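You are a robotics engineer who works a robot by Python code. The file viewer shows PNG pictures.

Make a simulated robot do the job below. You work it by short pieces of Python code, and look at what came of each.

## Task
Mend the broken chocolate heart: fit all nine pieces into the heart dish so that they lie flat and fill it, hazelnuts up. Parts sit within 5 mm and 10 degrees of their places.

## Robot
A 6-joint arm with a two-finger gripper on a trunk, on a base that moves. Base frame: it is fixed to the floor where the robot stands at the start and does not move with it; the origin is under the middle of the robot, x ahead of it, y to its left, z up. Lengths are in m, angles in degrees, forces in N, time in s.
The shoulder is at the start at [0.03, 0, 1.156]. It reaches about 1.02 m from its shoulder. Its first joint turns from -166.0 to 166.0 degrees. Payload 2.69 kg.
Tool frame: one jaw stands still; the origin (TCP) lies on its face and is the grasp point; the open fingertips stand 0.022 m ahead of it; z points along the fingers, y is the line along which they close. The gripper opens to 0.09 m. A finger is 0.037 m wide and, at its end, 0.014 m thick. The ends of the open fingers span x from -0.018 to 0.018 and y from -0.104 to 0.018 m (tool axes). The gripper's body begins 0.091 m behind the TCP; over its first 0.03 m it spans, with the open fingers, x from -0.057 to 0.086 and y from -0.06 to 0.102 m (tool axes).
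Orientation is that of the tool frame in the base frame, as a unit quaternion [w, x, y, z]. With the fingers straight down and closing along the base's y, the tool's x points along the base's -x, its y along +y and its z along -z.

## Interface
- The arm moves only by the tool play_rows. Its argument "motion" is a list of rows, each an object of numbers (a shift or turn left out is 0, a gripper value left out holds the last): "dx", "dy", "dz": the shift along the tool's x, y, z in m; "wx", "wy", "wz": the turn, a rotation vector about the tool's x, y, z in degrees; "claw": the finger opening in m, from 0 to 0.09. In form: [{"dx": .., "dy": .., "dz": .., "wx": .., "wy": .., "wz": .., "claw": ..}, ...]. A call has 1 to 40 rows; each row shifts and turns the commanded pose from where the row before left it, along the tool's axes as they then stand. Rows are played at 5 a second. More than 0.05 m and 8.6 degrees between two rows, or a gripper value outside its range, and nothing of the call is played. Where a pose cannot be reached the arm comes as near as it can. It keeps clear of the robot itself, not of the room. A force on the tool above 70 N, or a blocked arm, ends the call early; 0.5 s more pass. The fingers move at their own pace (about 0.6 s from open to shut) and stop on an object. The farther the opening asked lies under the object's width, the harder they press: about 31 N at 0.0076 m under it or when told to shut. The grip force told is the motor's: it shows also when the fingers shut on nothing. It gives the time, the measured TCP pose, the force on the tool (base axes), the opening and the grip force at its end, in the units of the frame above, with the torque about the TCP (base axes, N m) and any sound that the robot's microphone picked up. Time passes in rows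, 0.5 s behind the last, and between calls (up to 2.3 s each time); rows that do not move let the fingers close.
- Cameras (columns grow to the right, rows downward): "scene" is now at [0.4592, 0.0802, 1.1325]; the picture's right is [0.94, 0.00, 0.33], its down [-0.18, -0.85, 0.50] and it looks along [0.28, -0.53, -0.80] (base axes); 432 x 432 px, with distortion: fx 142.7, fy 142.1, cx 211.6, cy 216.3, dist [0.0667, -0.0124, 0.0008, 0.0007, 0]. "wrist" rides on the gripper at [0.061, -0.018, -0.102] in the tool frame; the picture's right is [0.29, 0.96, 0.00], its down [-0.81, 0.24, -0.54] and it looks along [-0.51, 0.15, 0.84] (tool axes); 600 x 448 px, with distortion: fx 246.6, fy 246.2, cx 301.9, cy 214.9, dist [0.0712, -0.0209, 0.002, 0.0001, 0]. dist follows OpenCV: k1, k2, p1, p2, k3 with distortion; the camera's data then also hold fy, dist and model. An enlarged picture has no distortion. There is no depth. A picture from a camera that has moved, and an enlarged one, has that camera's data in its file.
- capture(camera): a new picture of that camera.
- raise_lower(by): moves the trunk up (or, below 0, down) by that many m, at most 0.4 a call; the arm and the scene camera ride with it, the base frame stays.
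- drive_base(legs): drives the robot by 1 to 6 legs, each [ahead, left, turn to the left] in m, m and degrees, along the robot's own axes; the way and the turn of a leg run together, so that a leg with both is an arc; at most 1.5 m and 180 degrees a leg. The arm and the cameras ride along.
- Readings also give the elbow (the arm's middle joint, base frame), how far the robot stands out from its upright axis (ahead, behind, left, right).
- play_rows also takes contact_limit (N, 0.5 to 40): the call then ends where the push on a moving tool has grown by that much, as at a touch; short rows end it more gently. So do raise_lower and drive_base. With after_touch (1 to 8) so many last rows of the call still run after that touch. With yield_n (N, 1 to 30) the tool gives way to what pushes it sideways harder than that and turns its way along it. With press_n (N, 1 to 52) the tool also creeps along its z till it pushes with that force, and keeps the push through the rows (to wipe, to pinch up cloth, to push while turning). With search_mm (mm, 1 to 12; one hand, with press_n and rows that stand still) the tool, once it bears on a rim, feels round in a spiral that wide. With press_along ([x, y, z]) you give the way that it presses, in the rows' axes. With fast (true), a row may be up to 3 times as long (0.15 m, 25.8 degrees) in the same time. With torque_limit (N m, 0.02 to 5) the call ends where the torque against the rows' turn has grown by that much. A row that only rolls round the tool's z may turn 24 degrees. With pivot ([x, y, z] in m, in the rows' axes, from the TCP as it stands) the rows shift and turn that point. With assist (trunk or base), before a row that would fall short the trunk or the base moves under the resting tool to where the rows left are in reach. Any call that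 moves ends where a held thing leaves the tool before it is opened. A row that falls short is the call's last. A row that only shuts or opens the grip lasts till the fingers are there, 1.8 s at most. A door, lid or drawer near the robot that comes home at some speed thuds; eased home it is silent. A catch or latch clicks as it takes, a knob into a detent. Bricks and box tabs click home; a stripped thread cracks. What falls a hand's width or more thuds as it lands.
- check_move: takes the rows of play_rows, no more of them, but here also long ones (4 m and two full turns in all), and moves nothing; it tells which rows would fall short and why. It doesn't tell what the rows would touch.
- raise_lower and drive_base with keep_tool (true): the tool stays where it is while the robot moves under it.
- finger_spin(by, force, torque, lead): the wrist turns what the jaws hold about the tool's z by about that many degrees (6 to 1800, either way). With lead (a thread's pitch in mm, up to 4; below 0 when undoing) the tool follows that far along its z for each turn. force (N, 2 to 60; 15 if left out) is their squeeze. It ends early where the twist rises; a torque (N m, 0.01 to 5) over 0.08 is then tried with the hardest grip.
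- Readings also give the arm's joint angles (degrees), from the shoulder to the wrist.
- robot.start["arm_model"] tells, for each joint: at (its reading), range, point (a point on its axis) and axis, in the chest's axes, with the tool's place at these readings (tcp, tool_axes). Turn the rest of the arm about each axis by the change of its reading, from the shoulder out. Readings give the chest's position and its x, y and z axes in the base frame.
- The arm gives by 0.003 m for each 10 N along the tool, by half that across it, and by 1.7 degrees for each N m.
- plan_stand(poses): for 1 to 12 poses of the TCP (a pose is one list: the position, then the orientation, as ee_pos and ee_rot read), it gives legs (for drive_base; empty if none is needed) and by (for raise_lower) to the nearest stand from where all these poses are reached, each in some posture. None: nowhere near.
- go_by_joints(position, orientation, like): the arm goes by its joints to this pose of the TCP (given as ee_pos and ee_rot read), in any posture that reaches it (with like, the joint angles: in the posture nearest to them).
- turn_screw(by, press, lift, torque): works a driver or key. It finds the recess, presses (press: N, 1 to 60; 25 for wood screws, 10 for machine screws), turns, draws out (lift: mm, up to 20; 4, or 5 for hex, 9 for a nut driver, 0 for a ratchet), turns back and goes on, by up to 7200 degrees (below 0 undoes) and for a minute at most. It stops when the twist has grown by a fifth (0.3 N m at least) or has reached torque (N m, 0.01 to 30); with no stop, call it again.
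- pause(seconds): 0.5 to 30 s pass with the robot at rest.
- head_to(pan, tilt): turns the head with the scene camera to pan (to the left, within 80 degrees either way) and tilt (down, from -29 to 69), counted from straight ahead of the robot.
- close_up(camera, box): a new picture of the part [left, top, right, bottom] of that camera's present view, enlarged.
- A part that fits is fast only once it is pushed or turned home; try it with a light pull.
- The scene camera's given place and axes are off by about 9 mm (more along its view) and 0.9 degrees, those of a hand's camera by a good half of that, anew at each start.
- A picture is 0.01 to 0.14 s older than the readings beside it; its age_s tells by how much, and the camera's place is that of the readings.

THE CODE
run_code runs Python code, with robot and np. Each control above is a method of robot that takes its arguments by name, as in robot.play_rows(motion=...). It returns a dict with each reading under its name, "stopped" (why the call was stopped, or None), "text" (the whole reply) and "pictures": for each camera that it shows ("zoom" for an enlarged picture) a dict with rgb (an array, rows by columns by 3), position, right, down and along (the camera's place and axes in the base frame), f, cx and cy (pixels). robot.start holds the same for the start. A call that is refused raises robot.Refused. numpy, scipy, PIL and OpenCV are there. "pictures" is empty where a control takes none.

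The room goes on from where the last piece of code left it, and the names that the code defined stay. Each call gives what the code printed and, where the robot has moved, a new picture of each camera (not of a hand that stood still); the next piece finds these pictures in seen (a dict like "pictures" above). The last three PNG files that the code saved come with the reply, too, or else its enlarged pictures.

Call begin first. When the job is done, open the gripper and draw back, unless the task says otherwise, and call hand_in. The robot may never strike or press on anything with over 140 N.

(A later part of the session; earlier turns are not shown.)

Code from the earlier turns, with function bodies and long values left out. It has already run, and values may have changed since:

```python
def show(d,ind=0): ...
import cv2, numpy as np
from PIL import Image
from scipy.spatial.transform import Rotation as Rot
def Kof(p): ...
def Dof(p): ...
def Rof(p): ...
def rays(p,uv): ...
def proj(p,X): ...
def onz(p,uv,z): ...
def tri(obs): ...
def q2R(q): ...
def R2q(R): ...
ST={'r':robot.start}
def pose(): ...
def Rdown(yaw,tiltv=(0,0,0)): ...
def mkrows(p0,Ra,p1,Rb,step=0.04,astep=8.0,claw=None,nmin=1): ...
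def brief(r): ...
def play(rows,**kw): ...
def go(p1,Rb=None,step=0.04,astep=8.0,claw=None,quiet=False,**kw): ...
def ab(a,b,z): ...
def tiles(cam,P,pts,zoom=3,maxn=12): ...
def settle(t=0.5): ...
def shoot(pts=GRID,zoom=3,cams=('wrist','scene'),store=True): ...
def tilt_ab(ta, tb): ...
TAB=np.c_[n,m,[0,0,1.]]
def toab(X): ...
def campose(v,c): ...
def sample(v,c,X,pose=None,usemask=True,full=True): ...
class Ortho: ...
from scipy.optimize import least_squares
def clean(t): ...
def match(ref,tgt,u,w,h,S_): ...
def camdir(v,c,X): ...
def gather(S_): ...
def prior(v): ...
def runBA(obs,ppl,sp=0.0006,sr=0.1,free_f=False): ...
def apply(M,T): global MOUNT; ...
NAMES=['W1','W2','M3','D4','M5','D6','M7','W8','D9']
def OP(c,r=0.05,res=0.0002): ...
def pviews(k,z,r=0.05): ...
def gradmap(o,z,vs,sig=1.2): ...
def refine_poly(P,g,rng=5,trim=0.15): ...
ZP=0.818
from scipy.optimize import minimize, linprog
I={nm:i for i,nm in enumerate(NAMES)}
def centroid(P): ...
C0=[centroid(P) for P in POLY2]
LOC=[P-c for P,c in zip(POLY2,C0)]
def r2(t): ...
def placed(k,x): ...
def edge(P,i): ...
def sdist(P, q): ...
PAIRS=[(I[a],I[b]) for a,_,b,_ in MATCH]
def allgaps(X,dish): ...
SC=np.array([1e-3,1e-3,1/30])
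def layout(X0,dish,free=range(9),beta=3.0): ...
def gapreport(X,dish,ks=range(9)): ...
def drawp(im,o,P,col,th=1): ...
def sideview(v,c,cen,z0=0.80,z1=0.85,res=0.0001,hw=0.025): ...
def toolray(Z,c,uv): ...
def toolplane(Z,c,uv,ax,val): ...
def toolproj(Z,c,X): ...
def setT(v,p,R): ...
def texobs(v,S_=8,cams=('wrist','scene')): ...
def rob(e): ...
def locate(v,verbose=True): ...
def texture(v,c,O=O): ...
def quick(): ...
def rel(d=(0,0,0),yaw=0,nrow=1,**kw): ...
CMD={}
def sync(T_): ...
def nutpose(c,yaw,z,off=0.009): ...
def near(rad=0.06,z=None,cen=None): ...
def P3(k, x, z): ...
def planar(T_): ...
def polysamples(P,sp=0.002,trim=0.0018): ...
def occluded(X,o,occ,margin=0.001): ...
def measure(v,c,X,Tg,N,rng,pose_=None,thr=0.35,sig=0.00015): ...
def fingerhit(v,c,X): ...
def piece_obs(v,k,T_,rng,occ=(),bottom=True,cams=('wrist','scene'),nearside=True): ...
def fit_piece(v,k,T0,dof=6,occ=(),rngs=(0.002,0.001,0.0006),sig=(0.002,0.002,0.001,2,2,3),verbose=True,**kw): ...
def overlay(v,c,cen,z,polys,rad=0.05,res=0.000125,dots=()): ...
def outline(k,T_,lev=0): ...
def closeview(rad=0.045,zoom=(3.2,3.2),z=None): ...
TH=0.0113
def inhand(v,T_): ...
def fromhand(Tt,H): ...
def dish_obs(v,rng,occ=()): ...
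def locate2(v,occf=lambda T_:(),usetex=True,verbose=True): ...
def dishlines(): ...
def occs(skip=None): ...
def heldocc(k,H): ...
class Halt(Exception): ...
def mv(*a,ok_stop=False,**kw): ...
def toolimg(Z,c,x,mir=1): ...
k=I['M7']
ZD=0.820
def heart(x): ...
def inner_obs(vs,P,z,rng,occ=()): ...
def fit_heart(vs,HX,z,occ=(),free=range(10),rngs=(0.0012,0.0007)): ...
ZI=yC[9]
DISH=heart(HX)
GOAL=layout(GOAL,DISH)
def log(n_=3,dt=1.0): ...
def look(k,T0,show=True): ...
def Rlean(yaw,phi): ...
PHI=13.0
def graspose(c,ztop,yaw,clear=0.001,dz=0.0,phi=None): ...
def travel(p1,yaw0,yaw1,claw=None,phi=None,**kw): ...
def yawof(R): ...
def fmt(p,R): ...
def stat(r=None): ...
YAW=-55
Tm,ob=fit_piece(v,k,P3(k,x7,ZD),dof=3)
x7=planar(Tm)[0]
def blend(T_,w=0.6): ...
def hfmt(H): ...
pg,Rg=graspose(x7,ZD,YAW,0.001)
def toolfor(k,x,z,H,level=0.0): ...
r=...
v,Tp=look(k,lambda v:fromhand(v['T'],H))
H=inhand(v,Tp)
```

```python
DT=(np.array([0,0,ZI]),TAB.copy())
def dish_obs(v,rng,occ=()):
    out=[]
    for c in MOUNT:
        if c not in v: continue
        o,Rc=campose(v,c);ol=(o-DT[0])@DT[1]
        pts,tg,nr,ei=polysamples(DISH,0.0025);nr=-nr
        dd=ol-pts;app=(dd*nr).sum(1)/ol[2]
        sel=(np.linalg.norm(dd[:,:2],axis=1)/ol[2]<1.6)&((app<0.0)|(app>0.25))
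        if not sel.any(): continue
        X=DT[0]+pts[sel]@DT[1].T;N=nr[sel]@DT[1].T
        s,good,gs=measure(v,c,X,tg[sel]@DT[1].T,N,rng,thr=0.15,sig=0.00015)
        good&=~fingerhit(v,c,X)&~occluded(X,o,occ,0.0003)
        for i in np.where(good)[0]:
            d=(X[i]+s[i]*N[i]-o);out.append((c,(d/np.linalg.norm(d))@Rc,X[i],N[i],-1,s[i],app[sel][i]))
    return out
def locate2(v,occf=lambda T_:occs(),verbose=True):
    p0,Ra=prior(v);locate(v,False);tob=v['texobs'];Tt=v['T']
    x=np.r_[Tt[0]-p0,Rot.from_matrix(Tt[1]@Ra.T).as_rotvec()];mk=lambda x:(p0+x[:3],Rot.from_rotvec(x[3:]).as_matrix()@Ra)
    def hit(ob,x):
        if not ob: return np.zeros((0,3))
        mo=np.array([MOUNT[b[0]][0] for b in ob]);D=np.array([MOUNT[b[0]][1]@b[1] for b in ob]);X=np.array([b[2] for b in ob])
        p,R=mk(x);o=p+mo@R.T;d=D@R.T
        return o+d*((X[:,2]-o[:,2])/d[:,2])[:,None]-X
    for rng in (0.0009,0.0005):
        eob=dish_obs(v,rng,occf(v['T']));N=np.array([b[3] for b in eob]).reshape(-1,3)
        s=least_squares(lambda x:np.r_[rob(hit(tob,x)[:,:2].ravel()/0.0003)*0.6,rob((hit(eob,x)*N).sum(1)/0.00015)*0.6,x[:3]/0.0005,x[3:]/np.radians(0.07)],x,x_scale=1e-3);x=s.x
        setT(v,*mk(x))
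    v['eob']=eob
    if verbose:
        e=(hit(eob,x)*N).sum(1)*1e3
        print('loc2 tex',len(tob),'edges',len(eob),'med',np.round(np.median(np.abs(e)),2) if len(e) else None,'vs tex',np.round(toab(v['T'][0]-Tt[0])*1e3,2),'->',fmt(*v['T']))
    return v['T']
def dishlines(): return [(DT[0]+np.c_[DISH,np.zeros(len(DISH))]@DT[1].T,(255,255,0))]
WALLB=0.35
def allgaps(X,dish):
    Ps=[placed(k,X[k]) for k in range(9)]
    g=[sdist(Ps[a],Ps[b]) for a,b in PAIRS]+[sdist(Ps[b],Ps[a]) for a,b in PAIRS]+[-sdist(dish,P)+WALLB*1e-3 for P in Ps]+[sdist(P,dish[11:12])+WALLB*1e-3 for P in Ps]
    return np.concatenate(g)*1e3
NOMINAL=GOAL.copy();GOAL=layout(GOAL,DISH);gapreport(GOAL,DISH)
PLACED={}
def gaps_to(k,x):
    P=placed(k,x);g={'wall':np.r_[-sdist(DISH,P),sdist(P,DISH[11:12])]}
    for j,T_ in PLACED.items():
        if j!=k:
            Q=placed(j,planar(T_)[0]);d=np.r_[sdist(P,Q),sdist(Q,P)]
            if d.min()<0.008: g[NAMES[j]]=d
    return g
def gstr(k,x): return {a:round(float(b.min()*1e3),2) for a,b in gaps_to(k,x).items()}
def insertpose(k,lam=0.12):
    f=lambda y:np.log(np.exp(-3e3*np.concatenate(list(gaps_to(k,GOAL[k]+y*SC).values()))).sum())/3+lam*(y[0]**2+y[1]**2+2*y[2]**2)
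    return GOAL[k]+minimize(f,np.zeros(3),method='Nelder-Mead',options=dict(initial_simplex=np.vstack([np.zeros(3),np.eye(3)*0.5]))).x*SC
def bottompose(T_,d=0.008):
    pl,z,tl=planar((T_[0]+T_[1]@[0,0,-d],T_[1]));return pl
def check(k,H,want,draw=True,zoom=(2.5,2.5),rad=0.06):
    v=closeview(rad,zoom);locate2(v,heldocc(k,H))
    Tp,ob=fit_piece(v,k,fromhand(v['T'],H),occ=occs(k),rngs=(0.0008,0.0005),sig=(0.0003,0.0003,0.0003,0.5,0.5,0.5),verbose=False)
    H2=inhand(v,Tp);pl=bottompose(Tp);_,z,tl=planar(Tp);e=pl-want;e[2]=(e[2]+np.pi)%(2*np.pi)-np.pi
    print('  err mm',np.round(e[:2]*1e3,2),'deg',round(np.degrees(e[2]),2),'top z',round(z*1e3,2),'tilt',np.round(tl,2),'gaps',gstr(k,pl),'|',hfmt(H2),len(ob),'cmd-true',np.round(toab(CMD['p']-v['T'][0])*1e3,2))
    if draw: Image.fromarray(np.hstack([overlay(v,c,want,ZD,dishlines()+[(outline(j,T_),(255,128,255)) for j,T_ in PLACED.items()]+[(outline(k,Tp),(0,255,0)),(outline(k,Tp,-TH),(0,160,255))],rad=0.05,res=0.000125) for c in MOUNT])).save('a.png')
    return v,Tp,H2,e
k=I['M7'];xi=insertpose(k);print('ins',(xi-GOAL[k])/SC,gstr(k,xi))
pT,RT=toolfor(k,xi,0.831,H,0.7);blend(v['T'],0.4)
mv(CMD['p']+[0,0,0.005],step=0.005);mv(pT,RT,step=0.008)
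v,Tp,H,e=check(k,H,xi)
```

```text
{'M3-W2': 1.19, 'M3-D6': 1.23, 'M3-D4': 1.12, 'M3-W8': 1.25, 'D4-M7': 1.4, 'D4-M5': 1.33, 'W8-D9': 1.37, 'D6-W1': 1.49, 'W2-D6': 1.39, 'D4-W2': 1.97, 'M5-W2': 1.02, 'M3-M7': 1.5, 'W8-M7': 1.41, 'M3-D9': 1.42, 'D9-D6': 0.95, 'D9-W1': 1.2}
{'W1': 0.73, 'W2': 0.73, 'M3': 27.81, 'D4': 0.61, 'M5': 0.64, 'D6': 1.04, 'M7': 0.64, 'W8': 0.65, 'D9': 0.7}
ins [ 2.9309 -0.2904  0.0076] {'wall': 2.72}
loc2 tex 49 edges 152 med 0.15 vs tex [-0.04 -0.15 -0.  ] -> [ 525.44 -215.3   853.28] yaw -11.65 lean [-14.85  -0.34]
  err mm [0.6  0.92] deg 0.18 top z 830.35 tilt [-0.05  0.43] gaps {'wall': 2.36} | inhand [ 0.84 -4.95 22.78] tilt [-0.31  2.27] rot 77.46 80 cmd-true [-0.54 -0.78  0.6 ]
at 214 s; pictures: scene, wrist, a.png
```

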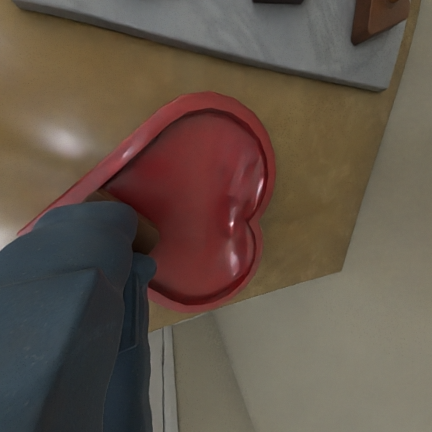

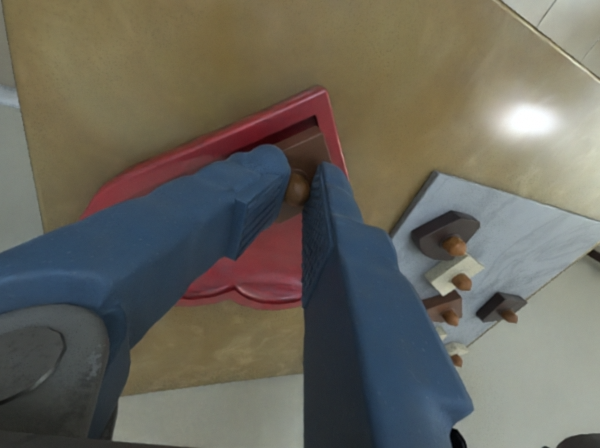

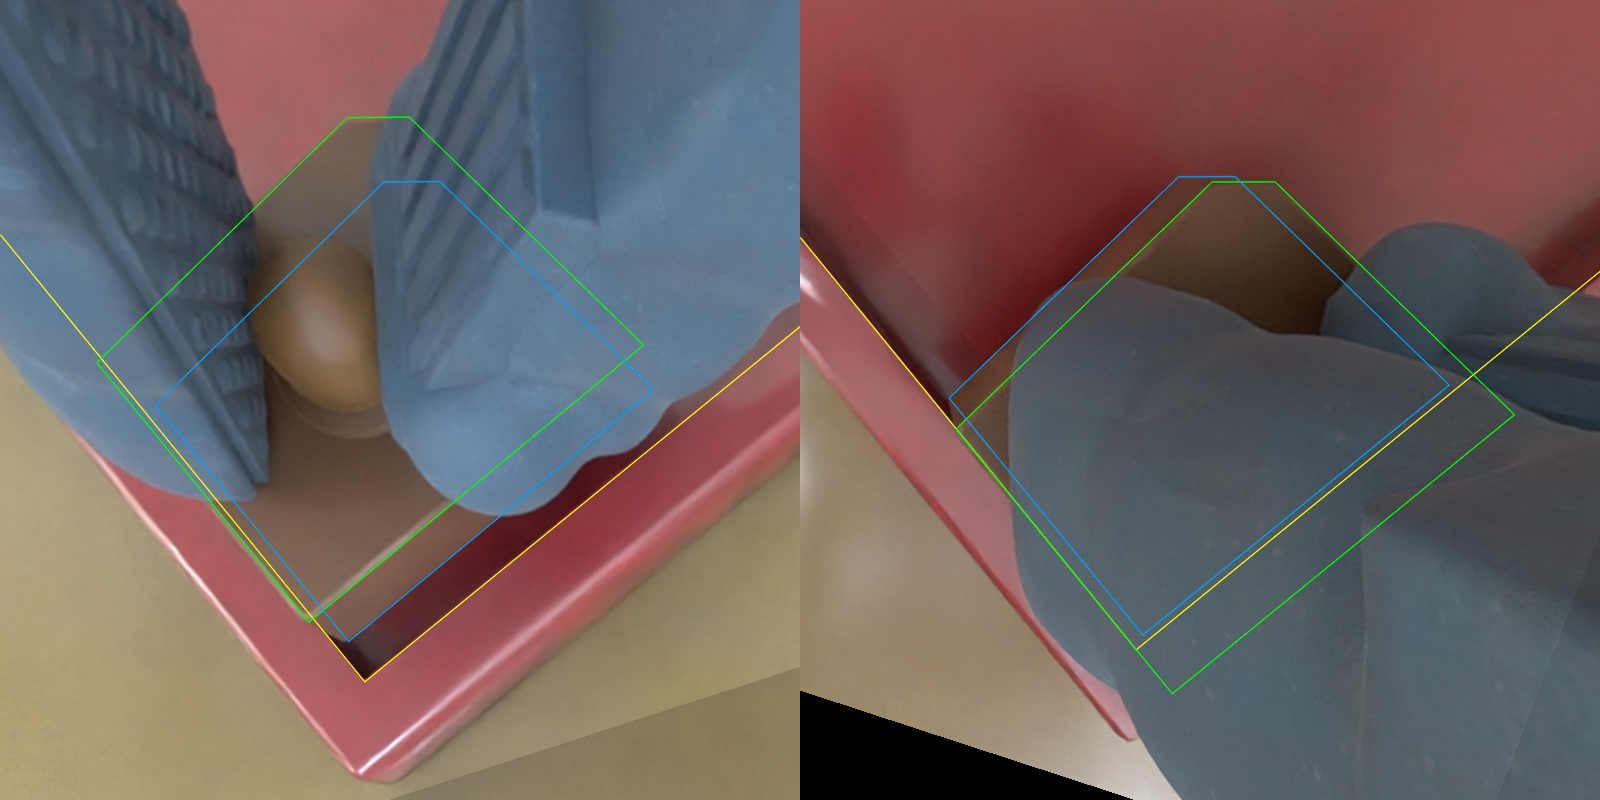

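```python
def put(k,x,z,H,step=0.002,level=0.7,**kw):
    pT,RT=toolfor(k,x,z,H,level);return mv(pT,RT,step=step,**kw)
blend(v['T'],0.5)
r=put(k,xi,0.8218,H,contact_limit=3);stat(r)
r=put(k,GOAL[k]+[0.0005,0,0],0.8215,H,step=0.001)
v,Tp,H,e=check(k,H,GOAL[k])
```

```text
t 215.5 [ 524.81 -216.2   844.9 ] yaw -11.69 lean [-14.44  -0.02] F [-0.4, -0.6, -0.5] w 0.0125 17.3 q6 -48.1 stop False
loc2 tex 49 edges 139 med 0.14 vs tex [-0.04 -0.06  0.07] -> [ 523.25 -214.98  845.17] yaw -11.66 lean [-14.42  -0.15]
  err mm [1.17 0.72] deg 0.27 top z 822.23 tilt [0.07 1.01] gaps {'wall': 0.77} | inhand [ 0.93 -4.93 22.82] tilt [-0.28  2.42] rot 77.55 79 cmd-true [-0.77 -0.81 -0.75]
at 217 s; pictures: scene, wrist, a.png
```

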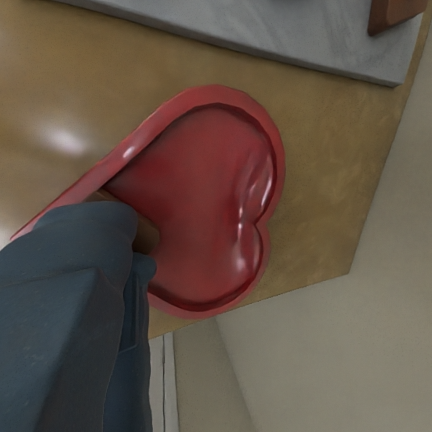

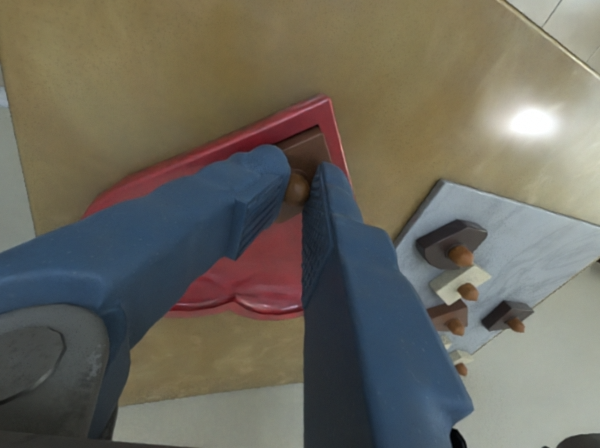

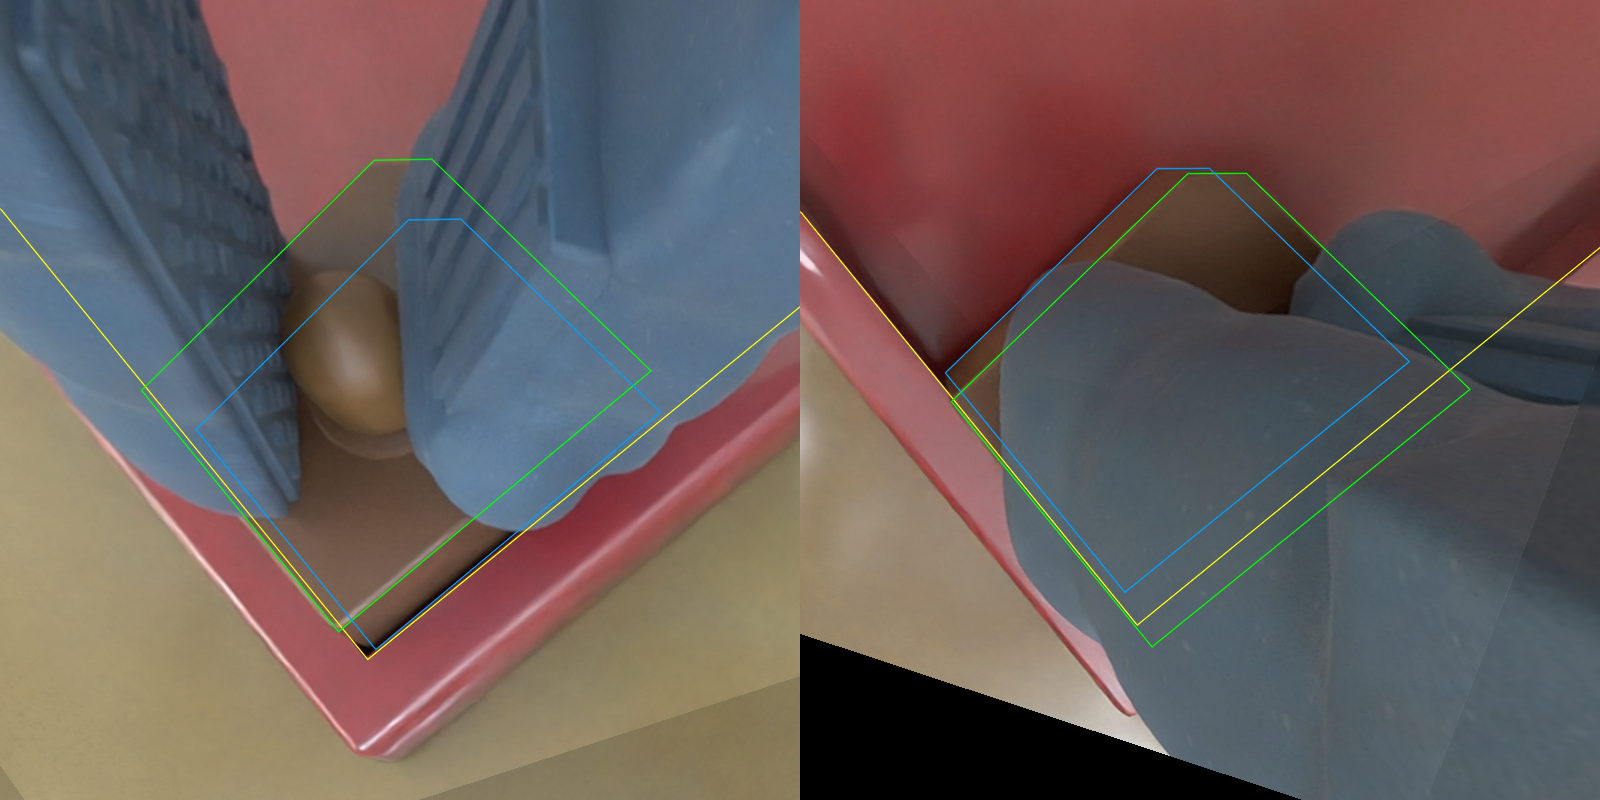

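```python
blend(v['T'],0.9)
ydir=toab(Rdown(yawof(CMD['R']))[:,1])[:2]
xg=GOAL[k]+np.r_[ydir*0.0003,0]
r=put(k,xg,0.8208,H,step=0.001)
r=put(k,xg,0.8195,H,step=0.0005,contact_limit=3,ok_stop=True);stat(r)
v,Tp,H,e=check(k,H,GOAL[k],draw=False)
def release(open_=0.021):
    r=play([dict(claw=c) for c in [0.0118,0.015,0.018,open_]]+[dict(dx=0)]);stat(r)
    y=Rdown(yawof(CMD['R']))[:,1]
    mv(CMD['p']+y*0.0015+[0,0,0.002],step=0.002)
    mv(CMD['p']+[0,0,0.022],step=0.005)
release()
v=closeview(0.06,(2.5,2.5),z=ZD);PLACED[k]=P3(k,bottompose(Tp),ZD);locate2(v)
Tm,ob=fit_piece(v,k,PLACED[k],dof=3,bottom=False);PLACED[k]=Tm;print((planar(Tm)[0]-GOAL[k])*[1e3,1e3,57.3],gstr(k,planar(Tm)[0]))
Image.fromarray(np.hstack([overlay(v,c,GOAL[k],ZD,dishlines()+[(outline(k,Tm),(0,255,0))],dots=ob) for c in MOUNT])).save('a.png')
```

```text
t 218.5 [ 522.37 -216.33  843.  ] yaw -12.16 lean [-15.02  -0.02] F [2.6, 0.7, 0.8] w 0.0125 18.0 q6 -49.0 stop False
loc2 tex 45 edges 138 med 0.13 vs tex [ 0.09 -0.    0.13] -> [ 521.68 -216.5   843.24] yaw -12.02 lean [-15.01  -0.21]
  err mm [-0.1  -0.38] deg -0.32 top z 820.27 tilt [-0.53  0.48] gaps {'wall': 0.22} | inhand [ 0.7  -4.83 22.81] tilt [0.3  2.51] rot 77.30 63 cmd-true [ 0.39  0.95 -0.78]
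t 220.6 [ 520.23 -216.47  842.7 ] yaw -12.07 lean [-14.47  -0.32] F [0.5, -0.5, 2.5] w 0.0202 0.1 q6 -49.0 stop False
loc2 tex 62 edges 146 med 0.15 vs tex [ 0.23 -0.02  0.08] -> [ 520.67 -214.98  866.4 ] yaw -11.94 lean [-14.68  -0.45]
M7 n {('w', 0): 15, ('w', 1): 11, ('w', 4): 13, ('s', 0): 5, ('s', 3): 10, ('s', 1): 19} med 0.12 
   ab [ 521.69 -221.18] th 80.27 z 820.0 tilt [-0. -0.] +- [0.09 0.07 0.   0.   0.   0.32]
[ 0.2588 -0.9496 -0.0083] {'wall': 0.24}
at 223 s; pictures: scene, wrist, a.png
```

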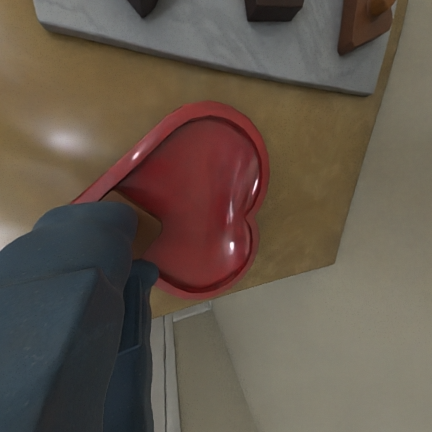

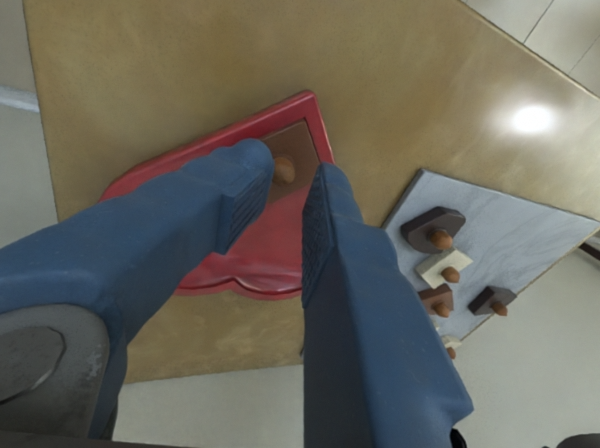

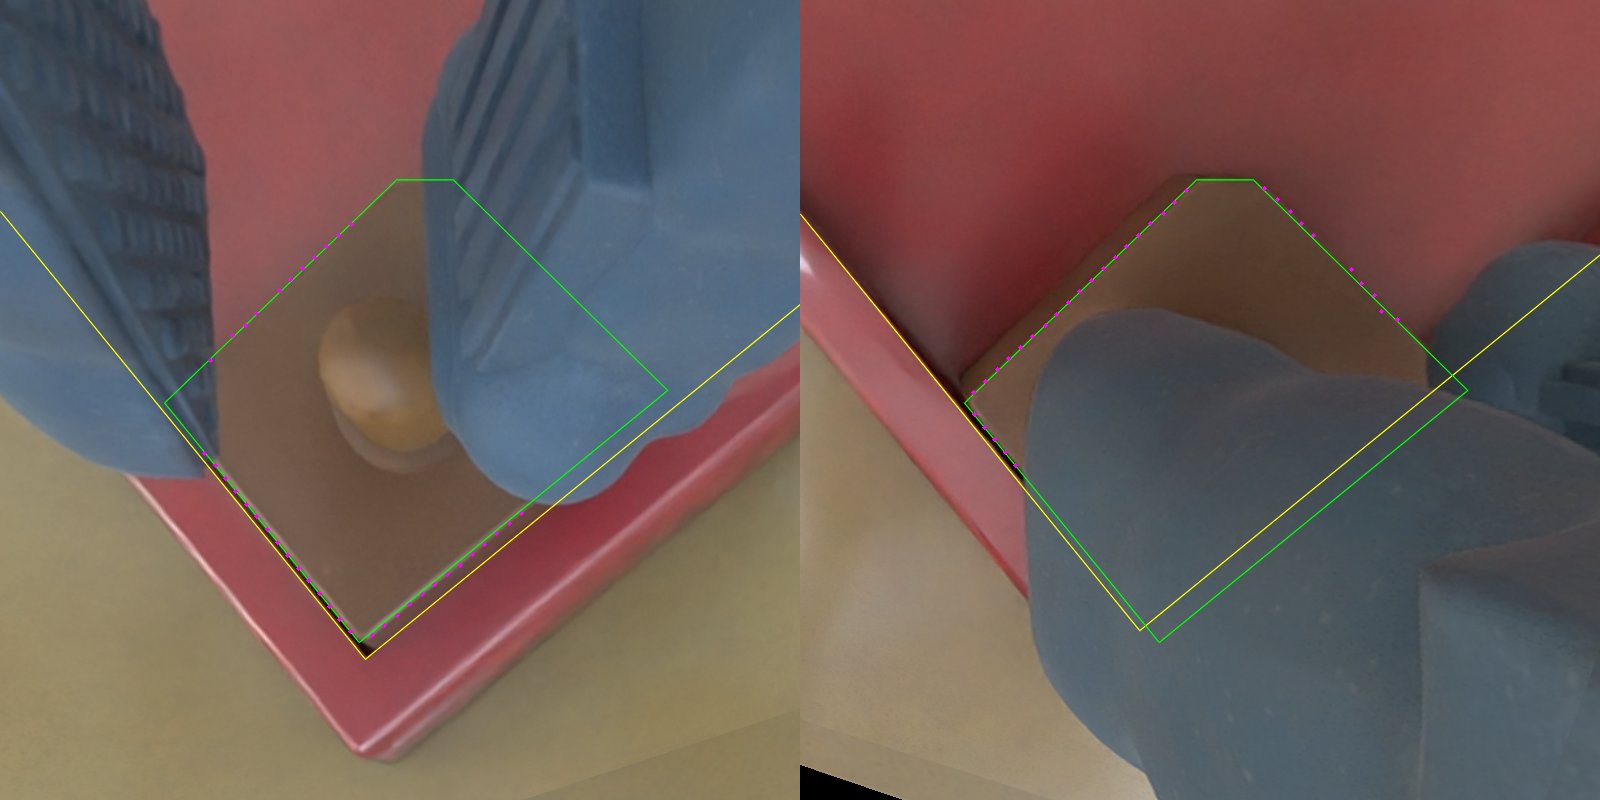

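```python
def fingerclear(k,yaw,others):
    R=Rdown(yaw);ex=toab(R[:,0])[:2];ey=toab(R[:,1])[:2];best=(99,None)
    box=np.array([(-18.5,-40),(18.5,-40),(18.5,27),(-18.5,27)])*1e-3
    for j in others:
        d=(planar(PLACED[j])[0][:2] if j in PLACED else GOAL[j,:2])-GOAL[k,:2]
        c=sdist(box,np.array([[d@ex,d@ey]]))[0]*1e3-7.5
        if c<best[0]: best=(c,NAMES[j])
    return best
ORDER=['M7','D4','M5','W2','W1','D6','M3','W8','D9']
for i,nm in enumerate(ORDER[1:],1):
    k=I[nm];rot=np.degrees(GOAL[k,2])
    print(nm,round(rot),' '.join('%d>%d:%.0f'%(y,y+rot,fingerclear(k,y+rot,[I[x] for x in ORDER[:i]])[0]) for y in range(-150,151,15)))
G2=GOAL.copy();G2[I['M7']]=planar(PLACED[I['M7']])[0];G2=layout(G2,DISH,[j for j in range(9) if j not in PLACED]);gapreport(G2,DISH)
for nm,y in [('W1',-15),('W2',-15),('M3',-15)]:
    pg,Rg=graspose(C0[I[nm]],ZP,y);print(nm,robot.plan_stand(poses=[list(pg)+R2q(Rg),list(pg+[0,0,0.05])+R2q(Rg)])['text'])
```

```text
D4 46 -150>-103:12 -135>-88:20 -120>-73:24 -105>-58:25 -90>-43:22 -75>-28:17 -60>-13:12 -45>1:12 -30>16:16 -15>31:16 0>46:14 15>61:11 30>76:13 45>91:20 60>106:24 75>121:25 90>136:22 105>151:16 120>166:8 135>181:-0 150>196:3
M5 -72 -150>-221:23 -135>-206:19 -120>-191:12 -105>-176:2 -90>-161:-1 -75>-146:2 -60>-131:1 -45>-116:-2 -30>-101:6 -15>-86:15 0>-71:21 15>-56:24 30>-41:23 45>-26:19 60>-11:12 75>3:9 90>18:12 105>33:15 120>48:14 135>63:11 150>78:10
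W2 137 -150>-12:-2 -135>2:6 -120>17:12 -105>32:15 -90>47:15 -75>62:13 -60>77:8 -45>92:2 -30>107:3 -15>122:6 0>137:7 15>152:4 30>167:1 45>182:6 60>197:12 75>212:15 90>227:12 105>242:12 120>257:8 135>272:0 150>287:-9
W1 -1 -150>-151:44 -135>-136:50 -120>-121:55 -105>-106:54 -90>-91:48 -75>-76:39 -60>-61:32 -45>-46:30 -30>-31:33 -15>-16:33 0>-1:30 15>13:32 30>28:40 45>43:50 60>58:55 75>73:54 90>88:49 105>103:43 120>118:41 135>133:42 150>148:46
D6 -80 -150>-229:-13 -135>-214:-13 -120>-199:-14 -105>-184:-6 -90>-169:0 -75>-154:6 -60>-139:8 -45>-124:9 -30>-109:7 -15>-94:3 0>-79:-3 15>-64:-3 30>-49:-0 45>-34:-3 60>-19:-1 75>-4:-5 90>10:-4 105>25:5 120>40:8 135>55:9 150>70:7
M3 -164 -150>-314:3 -135>-299:-2 -120>-284:-9 -105>-269:-6 -90>-254:-7 -75>-239:-8 -60>-224:1 -45>-209:8 -30>-194:4 -15>-179:7 0>-164:13 15>-149:11 30>-134:6 45>-119:1 60>-104:4 75>-89:4 90>-74:-6 105>-59:-4 120>-44:-3 135>-29:-5 150>-14:-2
W8 56 -150>-94:1 -135>-79:-4 -120>-64:-1 -105>-49:-2 -90>-34:-5 -75>-19:2 -60>-4:-7 -45>10:-6 -30>25:-5 -15>40:-7 0>55:-3 15>70:5 30>85:6 45>100:9 60>115:12 75>130:11 90>145:8 105>160:3 120>175:3 135>190:7 150>205:8
D9 118 -150>-31:5 -135>-16:0 -120>-1:1 -105>13:2 -90>28:-6 -75>43:-8 -60>58:-7 -45>73:-9 -30>88:-5 -15>103:3 0>118:9 15>133:8 30>148:8 45>163:10 60>178:9 75>193:2 90>208:1 105>223:5 120>238:6 135>253:1 150>268:-3
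{'M3-W2': 1.14, 'M3-D6': 1.26, 'M3-D4': 1.17, 'M3-W8': 1.12, 'D4-M7': 1.02, 'D4-M5': 1.13, 'W8-D9': 1.49, 'D6-W1': 1.42, 'W2-D6': 1.33, 'D4-W2': 1.44, 'M5-W2': 1.09, 'M3-M7': 1.29, 'W8-M7': 1.23, 'M3-D9': 1.28, 'D9-D6': 1.01, 'D9-W1': 1.29}
{'W1': 0.83, 'W2': 0.6, 'M3': 27.85, 'D4': 0.43, 'M5': 0.74, 'D6': 1.1, 'M7': 0.24, 'W8': 0.66, 'D9': 0.7}
W1 legs: [[0.15, 0.0, 0.0]]
by: 0.0
W2 legs: [[0.075, -0.075, 0.0]]
by: 0.0
M3 legs: [[0.075, -0.075, 0.0]]
by: 0.0
at 223 s; pictures: scene, wrist
```

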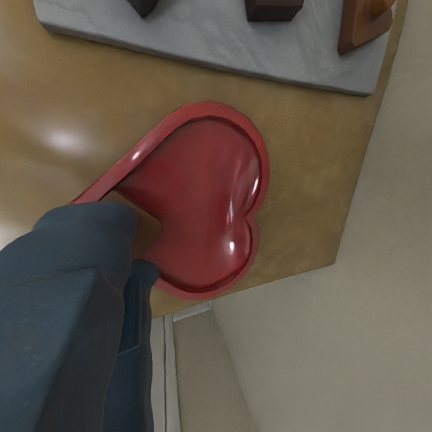

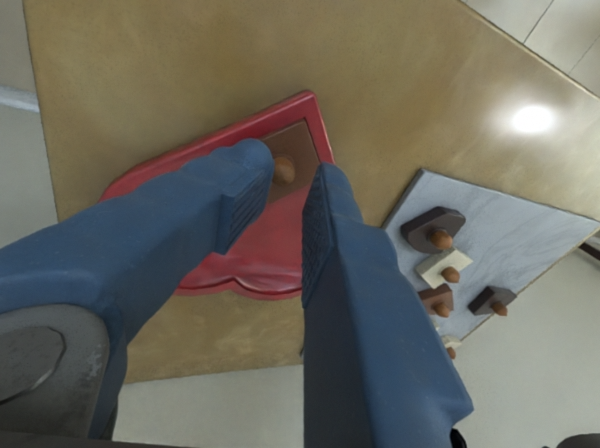

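```python
CMD['yaw']=yawof(CMD['R'])
travel(ab(0.56,-0.10,0.92),CMD['yaw'],-15)
for nm,y in [('W1',-15),('W2',-15),('M3',-15)]:
    pg,Rg=graspose(C0[I[nm]],ZP,y)
    rows=mkrows(CMD['p'],CMD['R'],pg+[0,0,0.05],Rg,0.05)+mkrows(pg+[0,0,0.05],Rg,pg,Rg,0.02)
    print(nm,robot.check_move(motion=rows)['text'])
print(ST['r']['text'])
```

```text
W1 every row is in reach
W2 every row is in reach
M3 every row is in reach
time: 224.6
ee_pos: [0.5149, -0.2391, 0.9203]
ee_rot: [0.013, 0.128, 0.985, 0.113]
ft_force: [-0.5, -0.3, -0.7]
wrist_torque: [0.02, 0.02, 0.0]
width: 0.0202
grasp_force: 0.0
joint angles: [31.7, 41.4, 0.0, 102.6, 19.0, 41.3, -31.7]
elbow: [0.2844, -0.1562, 1.4344]
joints allow a turn about the tool's z of: [200.0, -140.0]
trunk travel left (down, up): [-0.225, 0.315]
robot x, y, heading: [-0.0002, 0.0002, 0.1]
stands out: [0.601, 0.27, 0.27, 0.353]
chest position: [0.0035, -0.0021, 1.1562]
chest axes: [[1.0, -0.0001, -0.003], [0.0001, 1.0, 0.0014], [0.003, -0.0014, 1.0]]
head pan, tilt: [-19.5, 32.0]
at 225 s; pictures: scene, wrist
```

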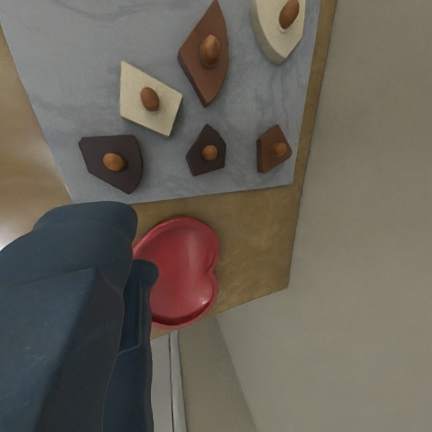

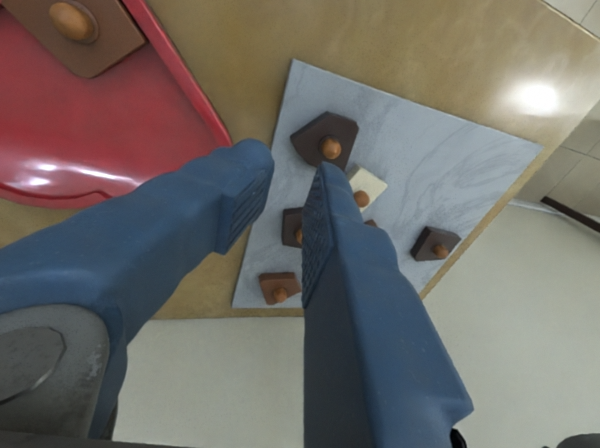

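```python
P_=np.array([0.60,0.11,0.95]);out=[]
travel(P_,-15,-75)
for y in [-75,-60,-45,-30,-15,0,15,30,45,60,75,90,105]:
    r=travel(P_,CMD['yaw'],y);out.append((round(y-15.8),round((r['stands out'][0]-P_[0])*1e3)))
print(out)
```

```text
[(-91, 82), (-76, 92), (-61, 95), (-46, 93), (-31, 85), (-16, 71), (-1, 68), (14, 79), (29, 89), (44, 96), (59, 102), (74, 107), (89, 108)]
at 238 s; pictures: scene, wrist
```

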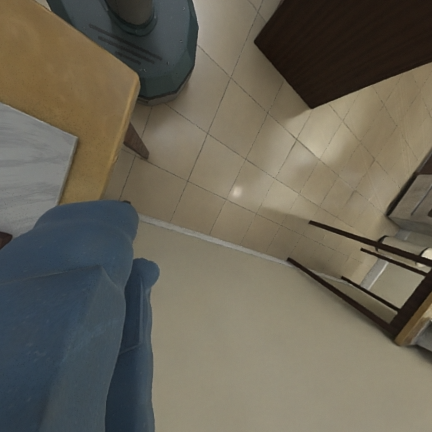

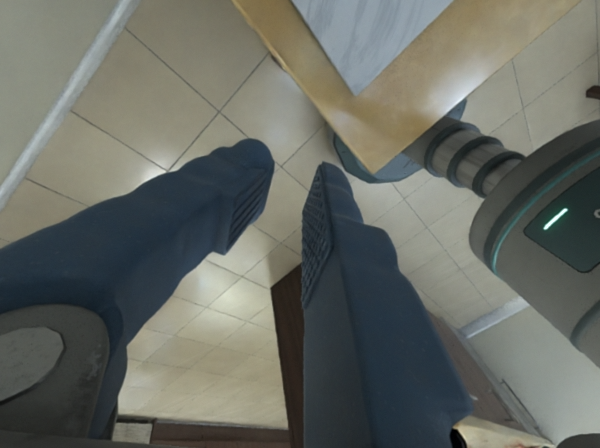

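```python
LAST=I['D9'];BON=0.9
def allgaps(X,dish):
    Ps=[placed(k,X[k]) for k in range(9)];bon=lambda *ks:BON*1e-3*(LAST in ks);g=[]
    for a,b in PAIRS:
        if a in PLACED and b in PLACED: continue
        g+=[sdist(Ps[a],Ps[b])-bon(a,b),sdist(Ps[b],Ps[a])-bon(a,b)]
    for j,P in enumerate(Ps):
        if j in PLACED: continue
        w=-bon(j) if j==LAST else WALLB*1e-3
        g+=[-sdist(dish,P)+w,sdist(P,dish[11:12])+w]
    return np.concatenate(g)*1e3
def replan(verbose=True):
    global GOAL
    G=GOAL.copy()
    for j,T_ in PLACED.items(): G[j]=planar(T_)[0]
    GOAL=layout(G,DISH,[j for j in range(9) if j not in PLACED])
    if verbose: gapreport(GOAL,DISH);print('off nominal',{NAMES[j]:(round(float(np.linalg.norm(GOAL[j,:2]-NOMINAL[j,:2])*1e3),1),round(float(np.degrees((GOAL[j,2]-NOMINAL[j,2]+np.pi)%(2*np.pi)-np.pi)),1)) for j in range(9)})
replan()
def approach(k,yaw,x0=None,zt=None,R=None):
    zt=ZP if zt is None else zt;x0=np.r_[C0[k],0] if x0 is None else x0
    pg,Rg=graspose(x0,zt,yaw,0.001)
    travel(pg+[0,0,0.055],CMD['yaw'],yaw,claw=0.022)
    mv(pg+[0,0,0.021],step=0.006,contact_limit=5)
    v=closeview(0.045,z=zt);locate(v);blend(v['T'],0.6)
    Tm,ob=fit_piece(v,k,P3(k,x0,zt),dof=3,verbose=False);x=planar(Tm)[0];print('seen vs map',np.round((x-x0)*[1e3,1e3,57.3],2),len(ob))
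    pg,Rg=graspose(x,zt,yaw,0.001)
    r=mv(pg+[0,0,0.0002],Rg,step=0.002,contact_limit=3,ok_stop=True);stat(r)
    v=quick();locate(v,False);Hh=inhand(v,Tm);print(hfmt(Hh));return v,Tm
def deepen(v,Tm,yaw):
    for _ in range(3):
        d=toab(v['T'][0])[2]-Tm[0][2]
        if d<0.0229: break
        mv(CMD['p']-[0,0,d-0.0223],step=0.0005,contact_limit=3,ok_stop=True);v=quick();locate(v,False);print(' deeper',hfmt(inhand(v,Tm)))
    return v
def grip(k,v,Tm,lift=0.006):
    r=play([dict(claw=c) for c in [0.0185,0.0152,0.012,0.0085]]+[dict(dx=0)]*2);stat(r)
    Rl=Rot.from_euler('x',-PHI,degrees=True).as_matrix();Hh=inhand(v,Tm);q=Rl@Hh[0];q[1]=-0.0049;q[2]=0.0227;Hh=(Rl.T@q,Hh[1])
    r=mv(CMD['p']+[0,0,lift],step=0.0015);stat(r)
    v=closeview(0.04);locate(v,False);blend(v['T'],0.4)
    Tp,ob=fit_piece(v,k,fromhand(v['T'],Hh),rngs=(0.0015,0.0008,0.0005),sig=(0.001,0.0004,0.0004,1.5,1.5,3));Hh=inhand(v,Tp);print(hfmt(Hh))
    Image.fromarray(np.hstack([overlay(v,c,toab(Tp[0]),Tp[0][2],[(outline(k,Tp),(0,255,0)),(outline(k,Tp,-TH),(0,160,255))],dots=ob) for c in MOUNT])).save('a.png')
    return Hh
k=I['D4'];YAW=-75
travel(ab(0.62,0.13,0.92),CMD['yaw'],YAW)
v,Tm=approach(k,YAW);v=deepen(v,Tm,YAW)
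```

```text
{'M3-W2': 0.94, 'M3-D6': 0.94, 'M3-D4': 0.56, 'M3-W8': 2.04, 'D4-M7': 1.1, 'D4-M5': 0.94, 'W8-D9': 1.85, 'D6-W1': 1.58, 'W2-D6': 0.8, 'D4-W2': 2.12, 'M5-W2': 0.73, 'M3-M7': 1.34, 'W8-M7': 0.93, 'M3-D9': 1.75, 'D9-D6': 1.34, 'D9-W1': 1.62}
{'W1': 0.37, 'W2': 0.36, 'M3': 27.87, 'D4': 0.13, 'M5': 0.51, 'D6': 0.74, 'M7': 0.24, 'W8': 0.57, 'D9': 1.42}
off nominal {'W1': (1.1, -1.7), 'W2': (0.8, -0.4), 'M3': (1.2, -0.4), 'D4': (0.8, -0.1), 'M5': (0.4, -0.1), 'D6': (1.2, -0.3), 'M7': (0.9, -0.0), 'W8': (1.0, 0.2), 'D9': (0.7, 0.0)}
loc n Counter({'wrist': 53, 'scene': 30}) med 0.22 d [ 0.13 -0.5   0.03] [-0.04  0.01  0.05] -> [658.85 133.21 860.57] yaw -75.25 lean [-12.74   0.04]
seen vs map [-0.29 -0.74 -0.21] 117
t 249.8 [657.97 134.94 841.8 ] yaw -74.87 lean [-13.27   0.04] F [-0.6, 0.0, 1.8] w 0.0216 0.1 q6 58.6 stop False
inhand [ 0.09 -5.07 23.43] tilt [0.03 0.13] rot 59.85
 deeper inhand [ 0.13 -4.95 23.26] tilt [0.06 0.06] rot 59.86
 deeper inhand [ 0.2  -4.86 23.1 ] tilt [ 0.07 -0.03] rot 59.89
 deeper inhand [ 0.33 -4.76 22.89] tilt [ 0.07 -0.1 ] rot 59.90
at 254 s; pictures: scene, wrist, 544_zoom.png, 545_zoom.png
```

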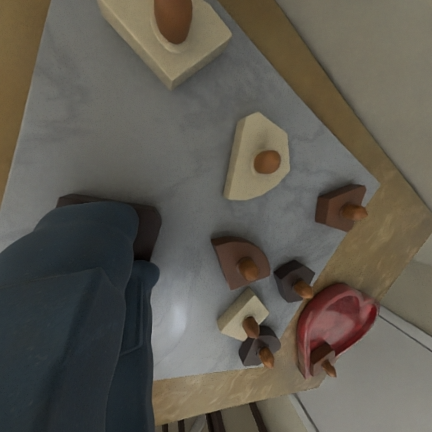

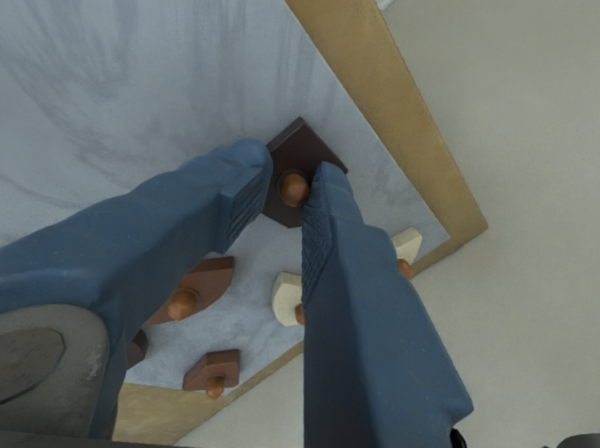

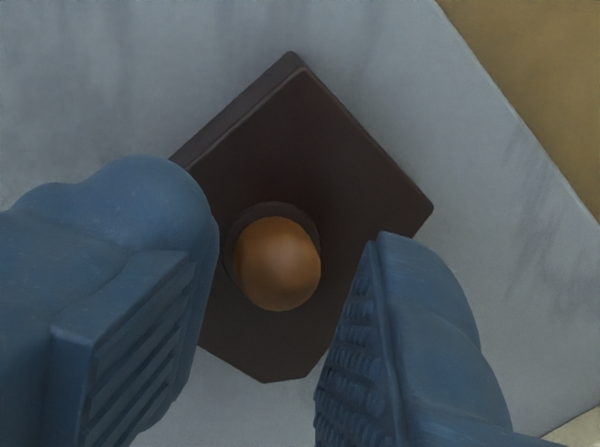

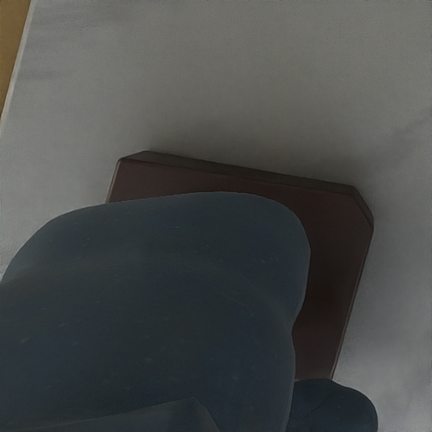

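```python
stat(settle(1.0));print(toab(CMD['p']-v['T'][0])*1e3)
H=grip(k,v,Tm,0.008)
```

```text
t 254.8 [658.68 134.19 840.2 ] yaw -74.86 lean [-12.95   0.08] F [0.0, -0.3, 9.0] w 0.0212 0.0 q6 59.0 stop False
[ 0.5048  0.6782 -3.5583]
t 256.6 [659.83 133.77 840.2 ] yaw -75.02 lean [-13.36   0.13] F [-1.3, 0.2, 8.9] w 0.0131 20.1 q6 58.2 stop False
t 258.1 [658.46 134.65 845.  ] yaw -74.83 lean [-13.06   0.31] F [0.7, -0.3, 0.1] w 0.0129 19.3 q6 58.7 stop False
D4 n {('w', 0): 1, ('w', 1): 4, ('w', 3): 18, ('s', 2): 12, ('s', 4): 2, ('s', 0): 31, ('s', 1): 4} med 0.07 
   ab [653.97 132.06] th 0.16 z 823.24 tilt [1.1  0.54] +- [0.11 0.11 0.18 0.53 0.75 0.33]
inhand [ 0.28 -5.18 22.15] tilt [0.07 1.23] rot 60.27
at 259 s; pictures: scene, wrist, a.png
```

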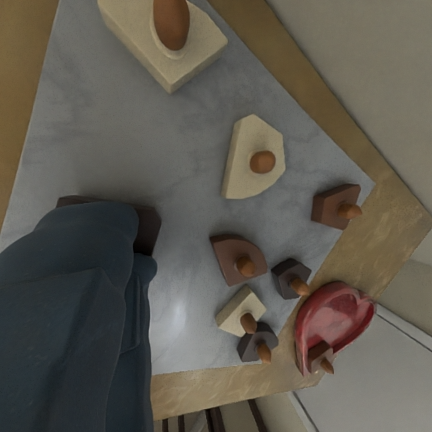

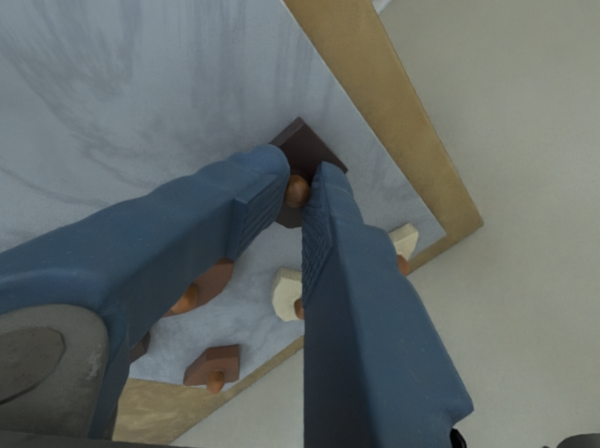

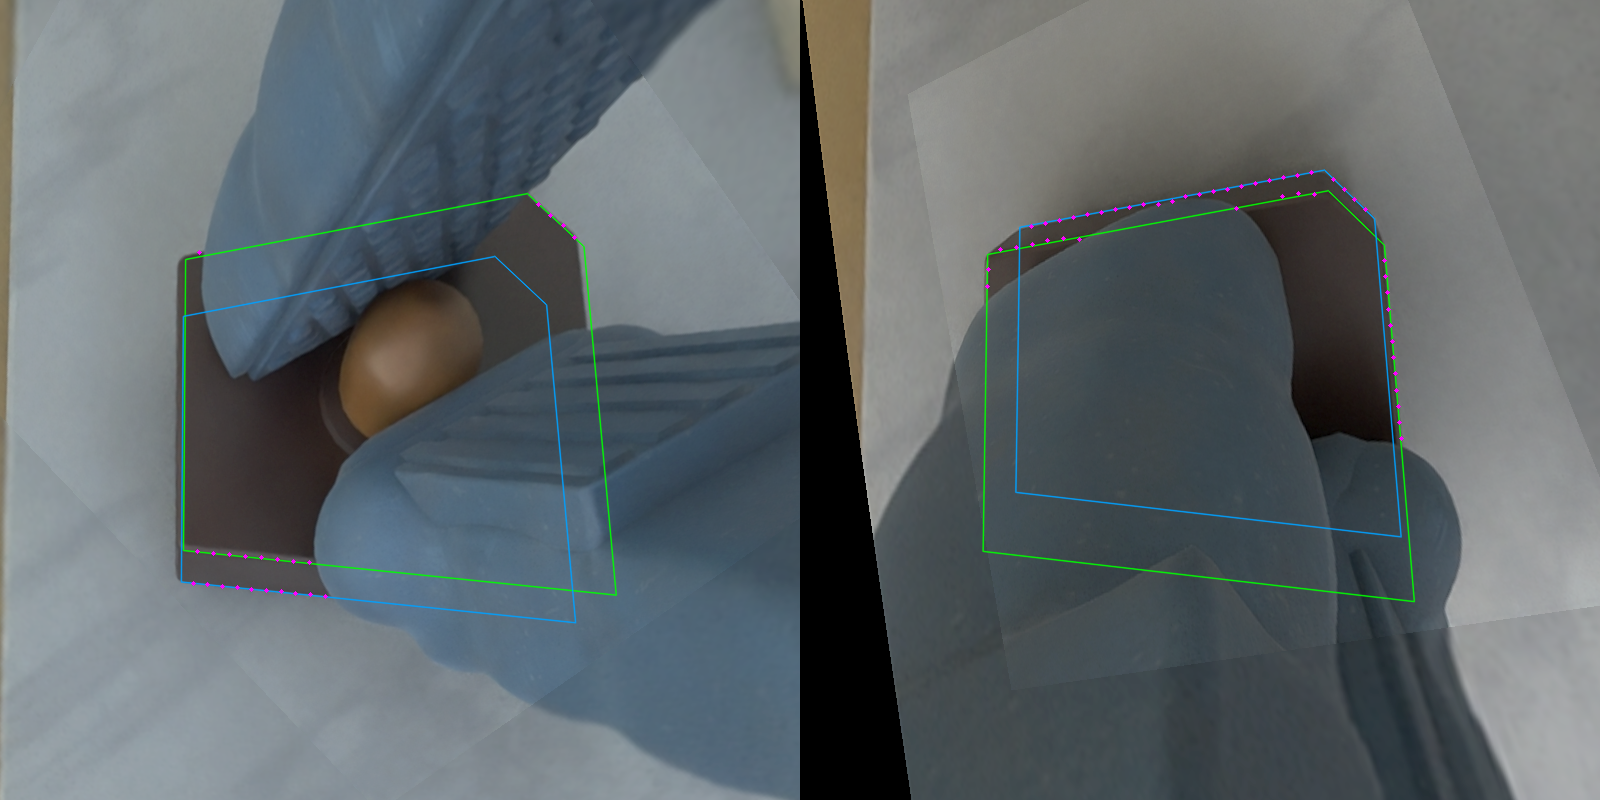

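```python
def piece_obs(v,k,T_,rng,occ=(),bottom=True,cams=('wrist','scene'),nearside=True):
    pts,tg,nr,ei=polysamples(LOC[k],0.0015,0.0015);out=[]
    for c in cams:
        if c not in v: continue
        o,Rc=campose(v,c);ol=(o-T_[0])@T_[1]
        app=((ol-pts)*nr).sum(1)/ol[2]*TH
        for lev,sel,w in [(0,app<=(0 if bottom else 0.0004),1.0),(0,(app>0.002)&nearside,0.3),(-TH,(app>0)&bottom,0.9)]:
            if not sel.any(): continue
            q=pts[sel]+[0,0,lev];X=T_[0]+q@T_[1].T
            s,good,g=measure(v,c,X,tg[sel]@T_[1].T,nr[sel]@T_[1].T,rng,thr=0.2)
            good&=~fingerhit(v,c,X)&~occluded(X,o,list(occ)+[('nut',None,T_)],0.0005)
            for i in np.where(good)[0]:
                d=X[i]+s[i]*(T_[1]@nr[sel][i])-o
                out.append((o,d/np.linalg.norm(d),q[i],nr[sel][i],w*(1 if c=='wrist' else 0.8),c,ei[sel][i]))
    return out
def refit(k,H):
    v=closeview(0.04);locate(v,False);blend(v['T'],0.6)
    Tp,ob=fit_piece(v,k,fromhand(v['T'],H),rngs=(0.0015,0.001,0.0007),sig=(0.001,0.0004,0.0004,1.5,1.5,3));Hh=inhand(v,Tp);print(hfmt(Hh))
    Image.fromarray(np.hstack([overlay(v,c,toab(Tp[0]),Tp[0][2],[(outline(k,Tp),(0,255,0)),(outline(k,Tp,-TH),(0,160,255))],dots=ob) for c in MOUNT])).save('a.png')
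    return Hh
H=refit(k,H)
```

```text
D4 n {('w', 0): 2, ('w', 1): 2, ('w', 2): 7, ('w', 3): 24, ('w', 4): 23, ('s', 2): 17, ('s', 4): 2, ('s', 0): 42, ('s', 1): 5} med 0.13 
   ab [653.91 132.67] th 0.01 z 823.61 tilt [ 2.01 -0.6 ] +- [0.11 0.11 0.2  0.54 0.7  0.26]
inhand [ 0.78 -4.94 21.79] tilt [-1.38  1.46] rot 60.13
at 259 s; pictures: scene, wrist, a.png
```

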